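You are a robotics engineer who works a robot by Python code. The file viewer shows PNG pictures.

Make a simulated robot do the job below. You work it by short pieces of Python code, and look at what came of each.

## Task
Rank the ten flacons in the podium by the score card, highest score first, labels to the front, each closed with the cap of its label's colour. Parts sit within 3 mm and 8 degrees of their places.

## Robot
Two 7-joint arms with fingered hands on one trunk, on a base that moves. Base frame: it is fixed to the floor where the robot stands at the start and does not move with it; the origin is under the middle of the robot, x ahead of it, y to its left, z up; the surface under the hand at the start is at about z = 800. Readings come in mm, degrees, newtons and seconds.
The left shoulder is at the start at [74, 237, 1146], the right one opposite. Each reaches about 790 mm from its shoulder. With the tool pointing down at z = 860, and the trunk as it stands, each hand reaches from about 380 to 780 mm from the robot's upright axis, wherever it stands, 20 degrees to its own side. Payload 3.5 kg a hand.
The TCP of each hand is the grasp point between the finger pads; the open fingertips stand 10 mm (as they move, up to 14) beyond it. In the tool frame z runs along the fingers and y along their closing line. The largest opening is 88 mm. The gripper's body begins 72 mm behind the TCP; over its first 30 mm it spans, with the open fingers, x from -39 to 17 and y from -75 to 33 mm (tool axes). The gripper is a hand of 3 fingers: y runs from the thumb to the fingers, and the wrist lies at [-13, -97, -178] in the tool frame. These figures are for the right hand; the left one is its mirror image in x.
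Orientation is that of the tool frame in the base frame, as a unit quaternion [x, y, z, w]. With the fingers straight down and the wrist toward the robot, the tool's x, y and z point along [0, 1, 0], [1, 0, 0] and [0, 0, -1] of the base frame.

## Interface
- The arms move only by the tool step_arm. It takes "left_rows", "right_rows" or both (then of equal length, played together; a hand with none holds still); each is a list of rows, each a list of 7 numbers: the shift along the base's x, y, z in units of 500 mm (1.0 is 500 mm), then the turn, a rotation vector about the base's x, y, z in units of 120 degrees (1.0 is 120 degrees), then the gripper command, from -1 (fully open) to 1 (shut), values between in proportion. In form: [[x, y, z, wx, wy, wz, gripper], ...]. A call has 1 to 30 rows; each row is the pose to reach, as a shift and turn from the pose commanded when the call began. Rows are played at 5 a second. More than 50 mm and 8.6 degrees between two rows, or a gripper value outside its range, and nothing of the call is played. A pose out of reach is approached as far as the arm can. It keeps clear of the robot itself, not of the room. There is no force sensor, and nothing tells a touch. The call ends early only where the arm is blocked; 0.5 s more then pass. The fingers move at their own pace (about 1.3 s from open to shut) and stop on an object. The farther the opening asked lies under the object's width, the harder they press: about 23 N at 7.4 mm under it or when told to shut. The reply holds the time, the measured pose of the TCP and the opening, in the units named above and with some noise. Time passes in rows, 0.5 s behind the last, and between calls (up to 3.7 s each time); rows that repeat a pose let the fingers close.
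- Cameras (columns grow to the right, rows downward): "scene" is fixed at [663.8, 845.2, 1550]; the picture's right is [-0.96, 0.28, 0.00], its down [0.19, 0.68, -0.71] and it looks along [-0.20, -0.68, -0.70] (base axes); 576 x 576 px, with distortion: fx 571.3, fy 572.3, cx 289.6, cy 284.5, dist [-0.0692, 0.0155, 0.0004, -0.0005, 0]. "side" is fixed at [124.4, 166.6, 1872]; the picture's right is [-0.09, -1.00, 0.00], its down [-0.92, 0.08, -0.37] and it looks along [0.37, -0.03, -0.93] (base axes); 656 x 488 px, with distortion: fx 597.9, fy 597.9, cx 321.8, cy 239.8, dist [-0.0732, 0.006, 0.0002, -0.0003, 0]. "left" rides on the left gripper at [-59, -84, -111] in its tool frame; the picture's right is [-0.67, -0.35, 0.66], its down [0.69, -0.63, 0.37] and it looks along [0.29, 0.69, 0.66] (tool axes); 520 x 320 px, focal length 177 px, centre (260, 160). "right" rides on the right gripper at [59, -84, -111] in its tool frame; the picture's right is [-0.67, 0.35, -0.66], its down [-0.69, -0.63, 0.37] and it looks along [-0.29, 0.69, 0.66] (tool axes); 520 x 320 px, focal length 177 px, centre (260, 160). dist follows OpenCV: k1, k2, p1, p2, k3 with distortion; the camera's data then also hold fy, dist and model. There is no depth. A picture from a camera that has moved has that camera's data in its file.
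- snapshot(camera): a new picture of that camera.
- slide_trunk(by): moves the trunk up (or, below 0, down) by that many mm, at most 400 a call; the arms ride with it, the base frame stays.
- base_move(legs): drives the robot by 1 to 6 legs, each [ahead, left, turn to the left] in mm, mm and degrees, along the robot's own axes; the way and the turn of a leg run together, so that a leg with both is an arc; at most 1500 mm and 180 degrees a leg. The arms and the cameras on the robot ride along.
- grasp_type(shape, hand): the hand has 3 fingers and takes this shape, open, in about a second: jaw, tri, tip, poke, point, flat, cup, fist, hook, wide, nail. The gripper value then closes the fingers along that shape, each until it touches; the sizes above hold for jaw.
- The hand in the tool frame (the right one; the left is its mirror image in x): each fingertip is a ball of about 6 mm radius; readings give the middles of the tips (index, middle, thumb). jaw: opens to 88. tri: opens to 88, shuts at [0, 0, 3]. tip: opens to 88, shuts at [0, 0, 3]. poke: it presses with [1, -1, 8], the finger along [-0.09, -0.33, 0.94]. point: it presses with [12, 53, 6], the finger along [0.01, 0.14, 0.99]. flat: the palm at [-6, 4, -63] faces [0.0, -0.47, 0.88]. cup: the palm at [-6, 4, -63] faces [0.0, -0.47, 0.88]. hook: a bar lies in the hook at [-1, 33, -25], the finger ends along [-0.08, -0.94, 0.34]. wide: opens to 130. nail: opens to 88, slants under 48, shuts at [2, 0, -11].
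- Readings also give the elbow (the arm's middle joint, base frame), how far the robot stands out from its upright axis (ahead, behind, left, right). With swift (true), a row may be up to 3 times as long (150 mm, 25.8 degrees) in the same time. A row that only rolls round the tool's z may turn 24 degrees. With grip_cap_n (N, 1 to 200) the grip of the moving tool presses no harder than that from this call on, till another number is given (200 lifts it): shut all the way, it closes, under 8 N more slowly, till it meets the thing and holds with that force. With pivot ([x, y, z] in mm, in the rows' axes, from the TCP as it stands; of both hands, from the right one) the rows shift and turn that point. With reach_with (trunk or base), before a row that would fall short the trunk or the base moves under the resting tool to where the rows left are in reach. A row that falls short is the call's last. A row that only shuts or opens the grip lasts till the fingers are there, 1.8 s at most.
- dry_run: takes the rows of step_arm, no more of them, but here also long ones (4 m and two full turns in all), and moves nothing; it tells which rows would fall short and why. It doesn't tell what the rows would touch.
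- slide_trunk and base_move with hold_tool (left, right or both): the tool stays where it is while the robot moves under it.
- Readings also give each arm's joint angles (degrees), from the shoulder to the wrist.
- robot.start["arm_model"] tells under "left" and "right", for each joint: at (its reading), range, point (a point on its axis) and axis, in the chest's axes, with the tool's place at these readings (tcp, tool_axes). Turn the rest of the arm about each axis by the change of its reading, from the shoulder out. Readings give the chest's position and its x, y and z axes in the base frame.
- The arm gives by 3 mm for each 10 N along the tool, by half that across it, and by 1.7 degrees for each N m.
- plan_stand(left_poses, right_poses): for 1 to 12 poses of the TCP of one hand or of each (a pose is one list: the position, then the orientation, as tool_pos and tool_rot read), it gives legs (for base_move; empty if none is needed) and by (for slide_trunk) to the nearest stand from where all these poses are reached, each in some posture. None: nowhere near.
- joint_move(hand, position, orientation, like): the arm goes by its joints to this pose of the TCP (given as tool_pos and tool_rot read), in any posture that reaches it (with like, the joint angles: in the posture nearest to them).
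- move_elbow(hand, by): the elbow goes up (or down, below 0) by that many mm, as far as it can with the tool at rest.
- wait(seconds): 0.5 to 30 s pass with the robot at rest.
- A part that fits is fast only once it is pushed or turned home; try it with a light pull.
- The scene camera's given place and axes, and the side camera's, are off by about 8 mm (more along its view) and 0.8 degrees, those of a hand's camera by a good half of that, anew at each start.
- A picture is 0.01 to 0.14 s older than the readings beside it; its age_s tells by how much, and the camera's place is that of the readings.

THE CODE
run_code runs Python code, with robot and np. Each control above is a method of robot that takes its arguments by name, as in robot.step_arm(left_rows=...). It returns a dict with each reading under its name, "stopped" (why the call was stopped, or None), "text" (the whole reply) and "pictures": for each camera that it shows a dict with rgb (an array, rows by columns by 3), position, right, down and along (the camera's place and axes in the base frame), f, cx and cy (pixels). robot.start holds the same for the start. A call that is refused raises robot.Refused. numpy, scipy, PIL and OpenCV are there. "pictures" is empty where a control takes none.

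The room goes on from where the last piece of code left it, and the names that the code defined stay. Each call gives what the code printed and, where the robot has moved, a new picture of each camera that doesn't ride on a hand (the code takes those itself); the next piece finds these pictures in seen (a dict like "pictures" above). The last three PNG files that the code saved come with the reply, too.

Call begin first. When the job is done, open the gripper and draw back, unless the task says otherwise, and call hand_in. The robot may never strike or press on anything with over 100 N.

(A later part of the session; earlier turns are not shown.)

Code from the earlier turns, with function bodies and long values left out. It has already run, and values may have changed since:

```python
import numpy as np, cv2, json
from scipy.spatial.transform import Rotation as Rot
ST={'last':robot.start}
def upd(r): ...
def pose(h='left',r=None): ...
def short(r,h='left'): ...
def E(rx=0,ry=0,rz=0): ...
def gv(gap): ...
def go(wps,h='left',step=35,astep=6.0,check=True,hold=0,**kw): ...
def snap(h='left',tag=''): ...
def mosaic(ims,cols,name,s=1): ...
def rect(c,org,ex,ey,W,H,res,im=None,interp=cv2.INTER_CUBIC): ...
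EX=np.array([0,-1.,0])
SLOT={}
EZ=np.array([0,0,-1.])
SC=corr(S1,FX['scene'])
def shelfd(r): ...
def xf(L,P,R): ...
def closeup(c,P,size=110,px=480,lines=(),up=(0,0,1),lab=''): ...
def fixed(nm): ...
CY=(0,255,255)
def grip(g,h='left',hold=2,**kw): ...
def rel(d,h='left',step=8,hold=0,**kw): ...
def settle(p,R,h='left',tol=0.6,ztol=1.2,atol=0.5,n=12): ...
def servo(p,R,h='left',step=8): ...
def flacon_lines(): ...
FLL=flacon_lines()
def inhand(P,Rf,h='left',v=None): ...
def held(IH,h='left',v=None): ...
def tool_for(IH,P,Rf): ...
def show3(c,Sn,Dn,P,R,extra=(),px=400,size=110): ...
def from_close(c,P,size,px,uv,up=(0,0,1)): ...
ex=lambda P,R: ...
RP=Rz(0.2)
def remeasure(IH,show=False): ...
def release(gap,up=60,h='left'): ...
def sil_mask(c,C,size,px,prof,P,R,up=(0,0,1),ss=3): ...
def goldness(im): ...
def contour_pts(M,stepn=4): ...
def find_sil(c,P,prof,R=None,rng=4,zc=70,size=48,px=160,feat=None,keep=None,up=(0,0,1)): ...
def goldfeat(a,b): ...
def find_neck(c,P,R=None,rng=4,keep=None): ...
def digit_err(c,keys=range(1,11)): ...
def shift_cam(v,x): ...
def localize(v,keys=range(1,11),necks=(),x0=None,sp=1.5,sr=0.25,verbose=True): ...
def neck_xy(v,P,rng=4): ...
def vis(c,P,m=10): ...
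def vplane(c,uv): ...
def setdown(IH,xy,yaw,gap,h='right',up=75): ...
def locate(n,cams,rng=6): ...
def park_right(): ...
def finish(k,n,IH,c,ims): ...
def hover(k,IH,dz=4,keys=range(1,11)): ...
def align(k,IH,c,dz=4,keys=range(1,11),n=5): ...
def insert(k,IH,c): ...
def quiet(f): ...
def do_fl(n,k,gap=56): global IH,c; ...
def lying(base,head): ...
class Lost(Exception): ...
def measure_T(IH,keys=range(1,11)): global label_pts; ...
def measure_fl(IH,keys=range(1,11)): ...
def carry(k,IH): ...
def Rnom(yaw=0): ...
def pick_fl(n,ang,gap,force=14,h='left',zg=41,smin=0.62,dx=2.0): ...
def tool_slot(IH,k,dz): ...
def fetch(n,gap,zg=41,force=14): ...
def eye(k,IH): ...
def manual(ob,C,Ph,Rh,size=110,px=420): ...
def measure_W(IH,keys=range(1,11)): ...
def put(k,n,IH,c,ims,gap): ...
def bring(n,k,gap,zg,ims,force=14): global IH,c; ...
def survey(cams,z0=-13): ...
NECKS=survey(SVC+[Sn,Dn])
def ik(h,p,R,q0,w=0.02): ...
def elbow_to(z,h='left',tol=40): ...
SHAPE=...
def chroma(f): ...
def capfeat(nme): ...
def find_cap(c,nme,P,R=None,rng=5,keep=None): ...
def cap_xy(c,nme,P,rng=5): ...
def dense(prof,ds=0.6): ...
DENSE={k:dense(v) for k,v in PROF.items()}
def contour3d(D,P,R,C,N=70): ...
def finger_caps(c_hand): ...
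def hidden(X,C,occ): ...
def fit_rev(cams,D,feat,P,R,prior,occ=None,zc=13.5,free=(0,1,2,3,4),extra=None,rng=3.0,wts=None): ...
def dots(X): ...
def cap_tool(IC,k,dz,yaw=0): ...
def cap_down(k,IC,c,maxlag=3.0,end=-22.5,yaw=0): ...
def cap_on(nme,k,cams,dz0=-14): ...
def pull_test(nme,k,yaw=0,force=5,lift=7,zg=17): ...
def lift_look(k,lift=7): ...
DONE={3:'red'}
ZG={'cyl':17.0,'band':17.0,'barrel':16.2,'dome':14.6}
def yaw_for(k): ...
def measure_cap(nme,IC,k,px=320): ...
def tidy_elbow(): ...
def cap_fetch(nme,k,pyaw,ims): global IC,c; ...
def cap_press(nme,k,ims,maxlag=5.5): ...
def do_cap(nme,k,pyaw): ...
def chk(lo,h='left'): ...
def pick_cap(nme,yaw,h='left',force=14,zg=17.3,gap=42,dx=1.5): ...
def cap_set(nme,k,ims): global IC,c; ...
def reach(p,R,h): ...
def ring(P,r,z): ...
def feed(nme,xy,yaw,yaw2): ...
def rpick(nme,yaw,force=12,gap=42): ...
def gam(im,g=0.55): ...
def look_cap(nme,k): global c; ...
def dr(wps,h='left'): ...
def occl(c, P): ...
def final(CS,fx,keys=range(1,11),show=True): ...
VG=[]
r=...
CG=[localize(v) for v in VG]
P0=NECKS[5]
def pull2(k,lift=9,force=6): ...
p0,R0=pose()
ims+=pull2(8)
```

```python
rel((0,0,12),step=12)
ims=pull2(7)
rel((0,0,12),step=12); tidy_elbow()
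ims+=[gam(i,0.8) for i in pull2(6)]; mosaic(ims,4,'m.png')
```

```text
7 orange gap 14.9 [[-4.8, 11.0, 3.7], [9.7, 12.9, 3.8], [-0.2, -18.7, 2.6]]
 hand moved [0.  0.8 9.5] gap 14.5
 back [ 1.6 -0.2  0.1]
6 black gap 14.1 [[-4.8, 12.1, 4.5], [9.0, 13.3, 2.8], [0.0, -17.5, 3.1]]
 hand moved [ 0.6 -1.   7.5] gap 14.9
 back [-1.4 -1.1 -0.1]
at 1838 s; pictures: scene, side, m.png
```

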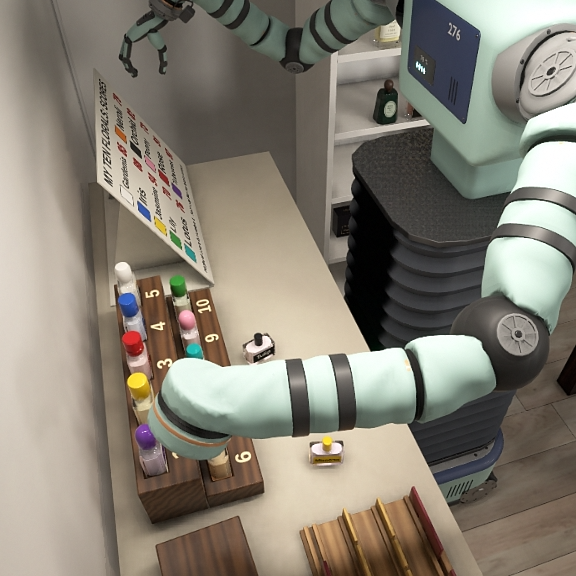

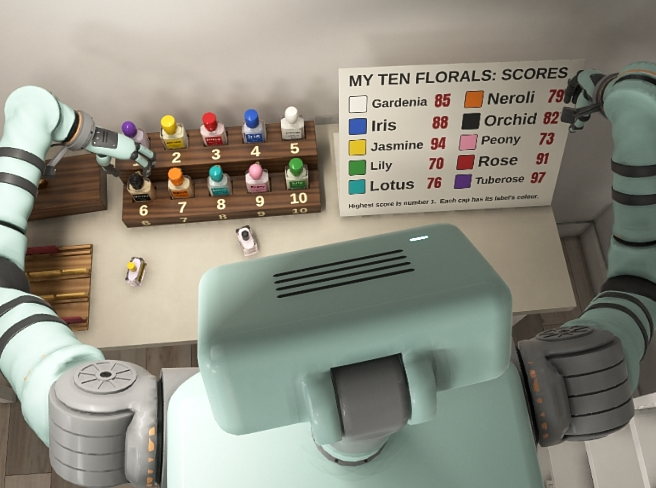

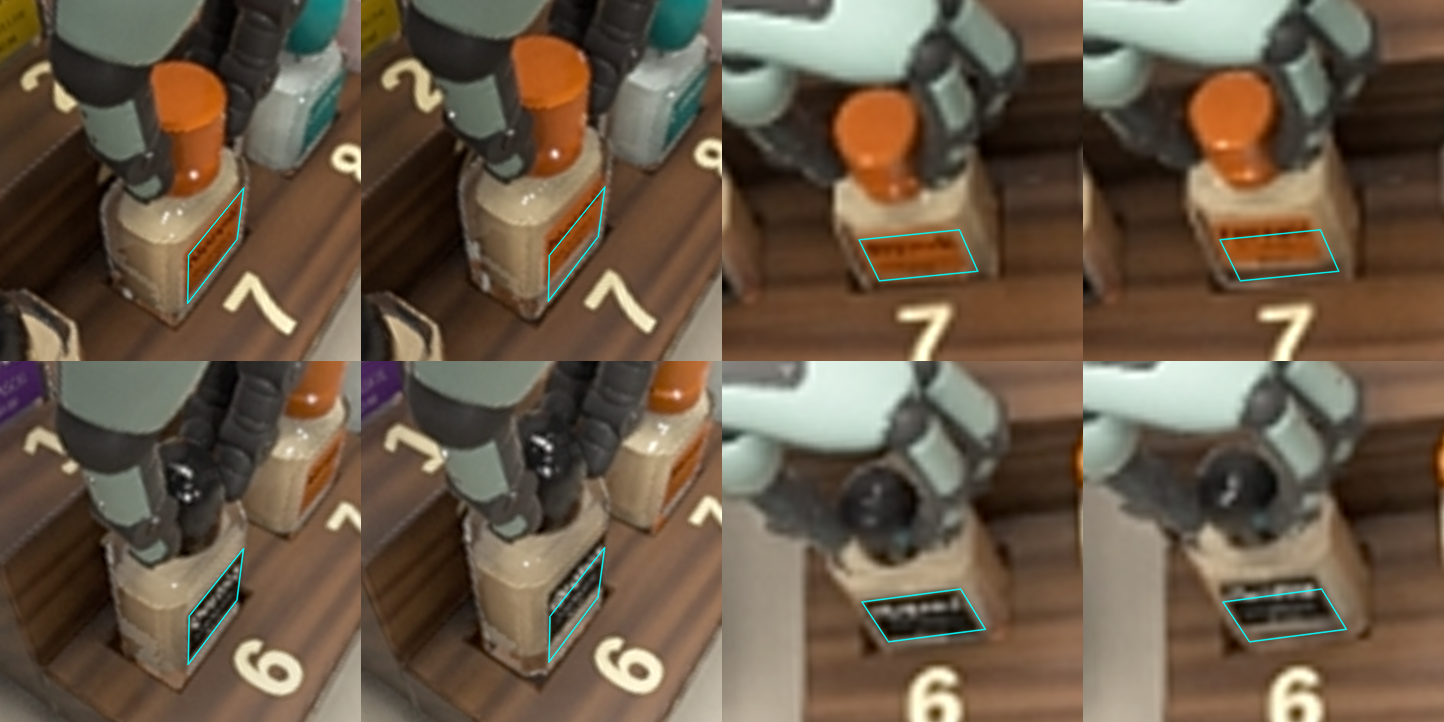

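```python
p0,R0=pose()
go([((650,p0[1],965),R0,None,15),((620,p0[1]+20,985),E(0,0,-55),None,25)]); go([((625,540,975),E(0,0,-15))],step=25); tidy_elbow()
VF=[]
for y in (540,470,400,330,260,190,140):
    r=go([((625,y,960),E(0,0,-10))],step=22); upd(robot.wait(seconds=0.5)); VF.append(snap()); tidy_elbow()
print(short(r,'left'))
VF2=[]
for y in (200,280,360,440,520):
    r=go([((690,y,1000),E(0,0,-5))],step=22); upd(robot.wait(seconds=0.5)); VF2.append(snap()); tidy_elbow()
r=go([((600,560,1040),E(0,0,-35))],step=30); tidy_elbow(); print(short(r,'left'))
CF=[localize(v) for v in VF+VF2]
mosaic([v['rgb'] for v in (VF+VF2)],3,'m.png')
```

```text
t=1857.5 p=[625.3 140.5 958.3] rot=[  0.1   0.2 -10.1] gap=40.4 elbow=[ 419.7  425.5 1064.5] stopped=None
t=1872.5 p=[ 597.4  559.3 1042. ] rot=[  0.1   0.1 -35.1] gap=40.4 elbow=[ 244.2  665.3 1177.3] stopped=None
loc n 6 err [-0.8 -0.6  0.5] [0.12, 0.02, -0.07] res 0.18
loc n 8 err [ 0.2 -0.2 -0.1] [0.12, 0.05, 0.01] res 0.32
loc n 8 err [ 0.2 -0.   1.2] [0.07, 0.0, -0.04] res 0.29
loc n 7 err [0.7 0.4 0.2] [-0.07, -0.06, -0.04] res 0.27
loc n 6 err [ 0.4 -0.2  1.1] [0.03, -0.1, 0.11] res 0.33
loc n 5 err [0.4 0.8 0.5] [0.1, -0.06, 0.02] res 0.24
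loc n 5 err [1.2 1.1 1. ] [0.05, -0.1, -0.06] res 0.64
loc n 4 err [0.6 1.  1.4] [-0.21, 0.06, 0.0] res 1.2
loc n 7 err [-0.1  0.5 -0.1] [-0.01, 0.01, 0.04] res 0.29
loc n 7 err [1.3 0.2 0.2] [-0.14, 0.08, -0.13] res 0.27
loc n 7 err [0.5 0.1 0.5] [0.11, 0.11, -0.05] res 0.46
loc n 5 err [ 1.3 -0.3  0.6] [0.09, -0.04, -0.02] res 0.2
at 1872 s; pictures: scene, side, m.png
```

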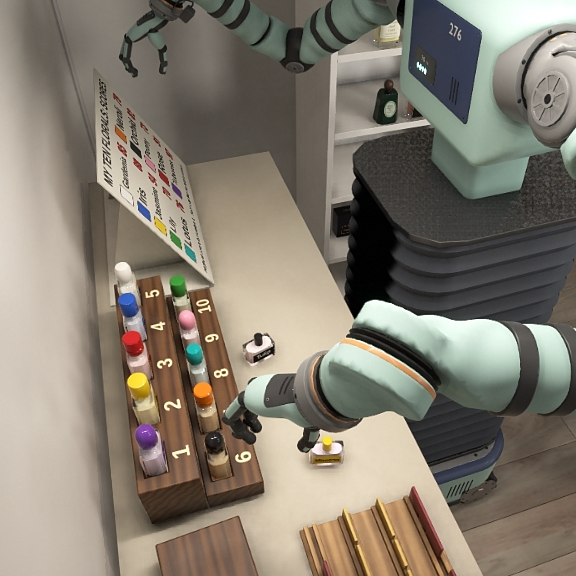

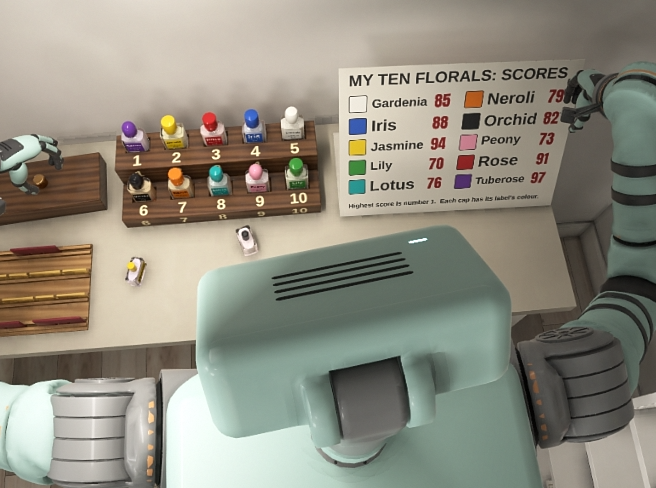

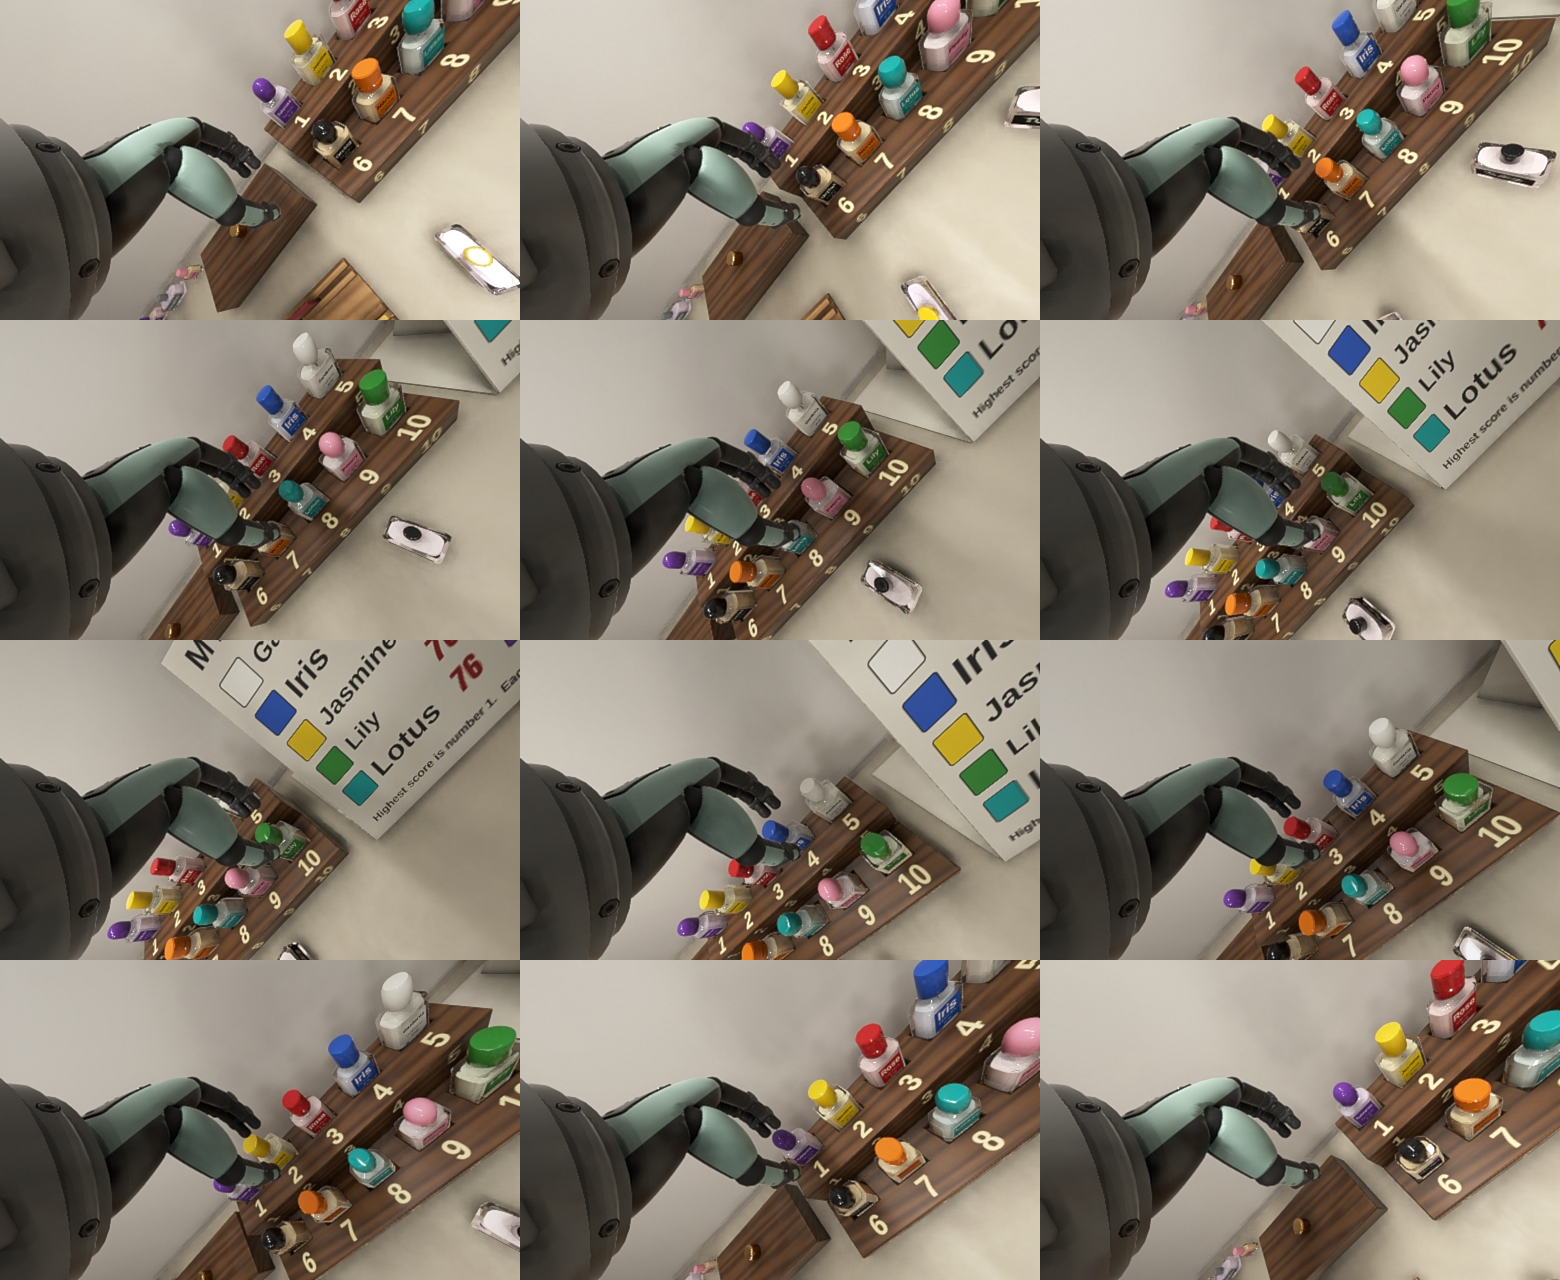

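```python
CU=[c for i,c in enumerate(CF) if i!=7]
SCn=fixed('scene'); SDn=fixed('side')
RES=final(CU,[SCn,SDn])
ims=[]
for P in [(555,260,825),(510,470,820),(670,-120,930),(700,680,850)]:
    for a,b,up in ((SC,SCn,(0,0,1)),):
        s=130 if P[2]<840 else 520
        ims+=[closeup(a,np.array(P,float),s,300,up=up),closeup(b,np.array(P,float),s,300,up=up)]
mosaic(ims,4,'n.png')
```

```text
1 Tuberose purple | label [  0.7   1.  -13.3] rot [ 0.3  0.  -1.4] 4 | cap rim [ 0.8  1.1 45.2] over base 58.5 tilt [ 0.9 -0.4] 2 0.94
2 Jasmine yellow | label [  0.2   1.  -12.8] rot [0.4 0.  1. ] 5 | cap rim [-0.2  1.4 45.7] over base 58.5 tilt [-1.5 -0.5] 4 0.94
3 Rose red | label [  0.3  -0.  -13. ] rot [-1.3 -0.  -1.5] 4 | cap rim [ 0.4  1.2 44.8] over base 57.8 tilt [-0.4  0.1] 5 1.1
4 Iris blue | label [ -0.6  -1.2 -12.9] rot [-0.2 -0.  -2.3] 4 | cap rim [ 0.6 -0.8 44.8] over base 57.7 tilt [-0.4 -0.4] 5 1.02
5 Gardenia white | label [-2.8  5.  -7.8] rot [5.9 0.  0.9] 3 | cap rim [ 1.7  0.6 45.2] over base 53.0 tilt [-1.1 -0.5] 6 1.0
6 Orchid black | label [  0.6  -0.1 -13.7] rot [-0.2 -0.  -1.8] 5 | cap rim [ 0.5  0.3 43.4] over base 57.1 tilt [2.  1.5] 6 1.23
7 Neroli orange | label [  0.9  -0.8 -13.6] rot [-0.  -0.  -2.4] 7 | cap rim [ 0.3 -0.1 45.5] over base 59.1 tilt [3.9 6.4] 8 0.71
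8 Lotus teal | label [ -0.1  -0.8 -13.4] rot [ 0.1  0.  -1.6] 9 | cap rim [ 0.1 -0.5 46.1] over base 59.4 tilt [-0.7  1.2] 8 1.07
9 Peony pink | label [ -0.8   0.6 -13.6] rot [ 0.8  0.  -2.4] 6 | cap rim [-2.2  0.9 48.5] over base 62.1 tilt [-0.8  7.1] 6 0.95
10 Lily green | label [  0.9  -1.1 -12.4] rot [-0.3 -0.  -1.6] 5 | cap rim [ 1.4 -0.3 45.9] over base 58.3 tilt [-0.   1.5] 6 0.97
at 1872 s; pictures: m.png, n.png
```

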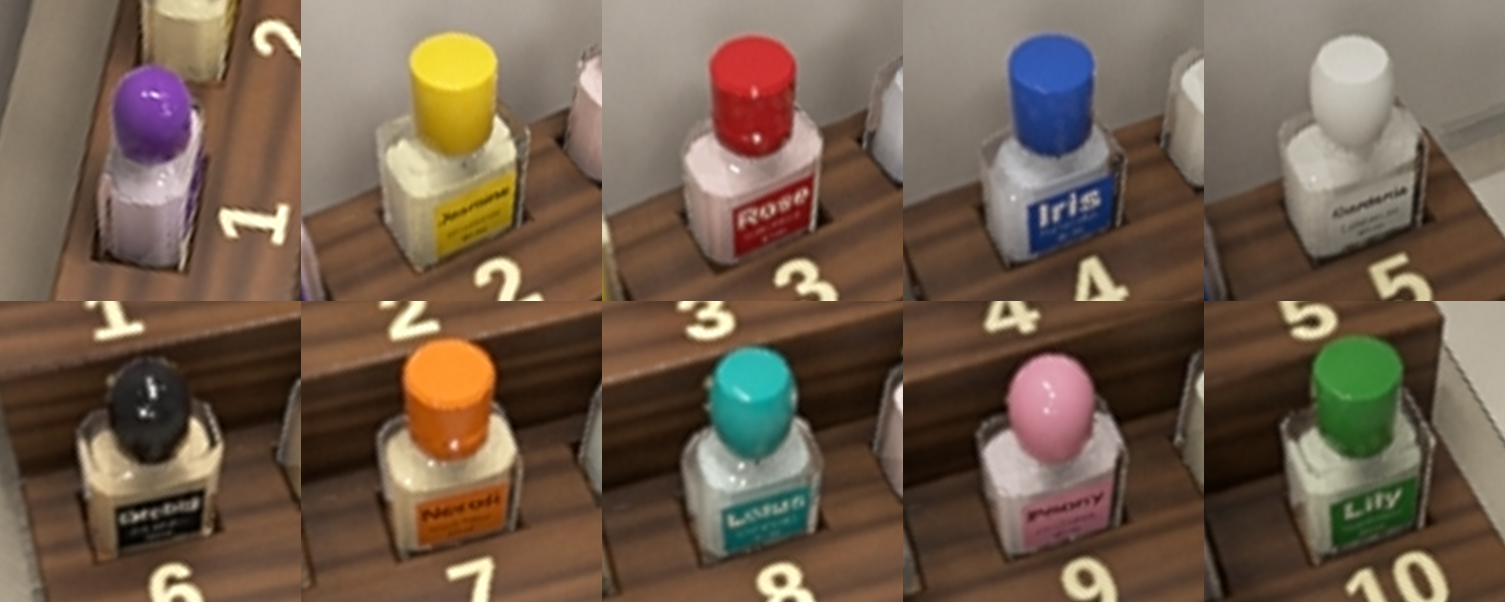

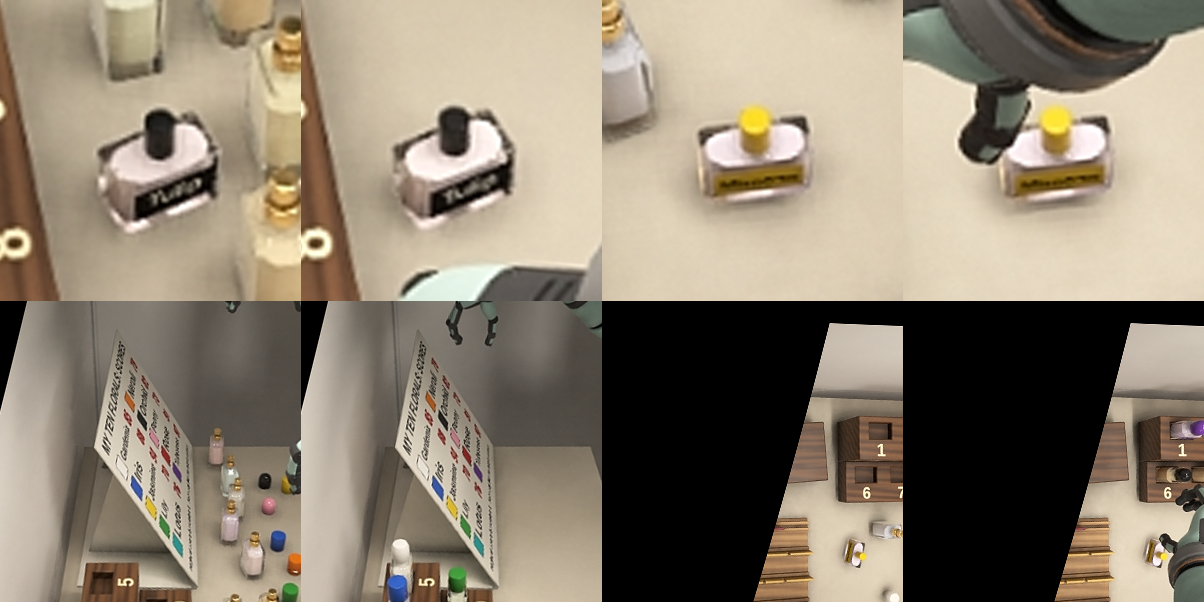

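```python
P0=SLOT[5]+(0,0,-13.3)
ims=[cv2.resize(rect(c,P0+(-13.3,0,30),EX,EZ,44,44,0.2)[0],(300,300)) for c in (CF[3],CF[4],CF[8])]
for k,c_ in ((6,CF[0]),(9,CF[3])):
    P=SLOT[k]+(0,0,45.0); X,Nn=contour3d(DENSE['dome'],P,Rot.identity(),c_['position'])
    ims.append(gam(closeup(c_,P+(0,0,8),55,300,lines=[(dots(P+X),CY)]),0.8))
mosaic(ims,5,'m.png')
r=go([((560,560,1080),E(0,0,-35),-1)],step=20,hold=3); tidy_elbow(); print(short(r,'left'))
p,R=pose('right'); r=go([(p+(-30,15,10),R,-1)],h='right',step=12,hold=3); print(short(r,'right'),shelfd(r))
r=upd(robot.wait(seconds=3)); print(r['left_finger_gap'],r['right_finger_gap'])
```

```text
t=1873.7 p=[ 561.5  559.  1080. ] rot=[  0.    0.2 -35. ] gap=85.7 elbow=[ 212.4  673.2 1212.3] stopped=None
t=1875.6 p=[ 598.8 -274.3 1075.3] rot=[ -0.2   0.2 -10. ] gap=81.6 elbow=[ 291.9 -315.  1061.5] stopped=None 125.65671490214916
85.3 81.6
at 1879 s; pictures: scene, side, m.png
```

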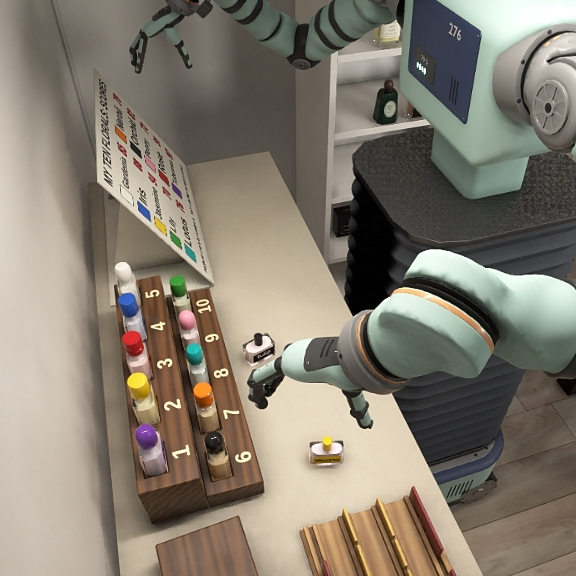

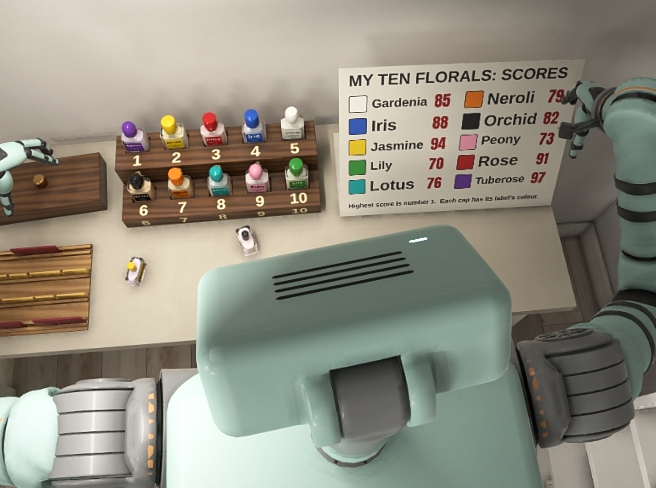

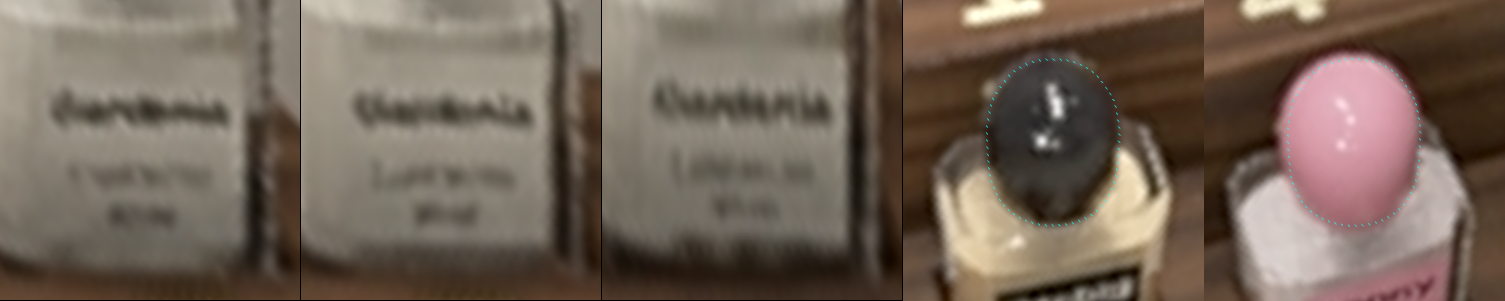

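Request:
hand_in()

```text
Handed in.
```

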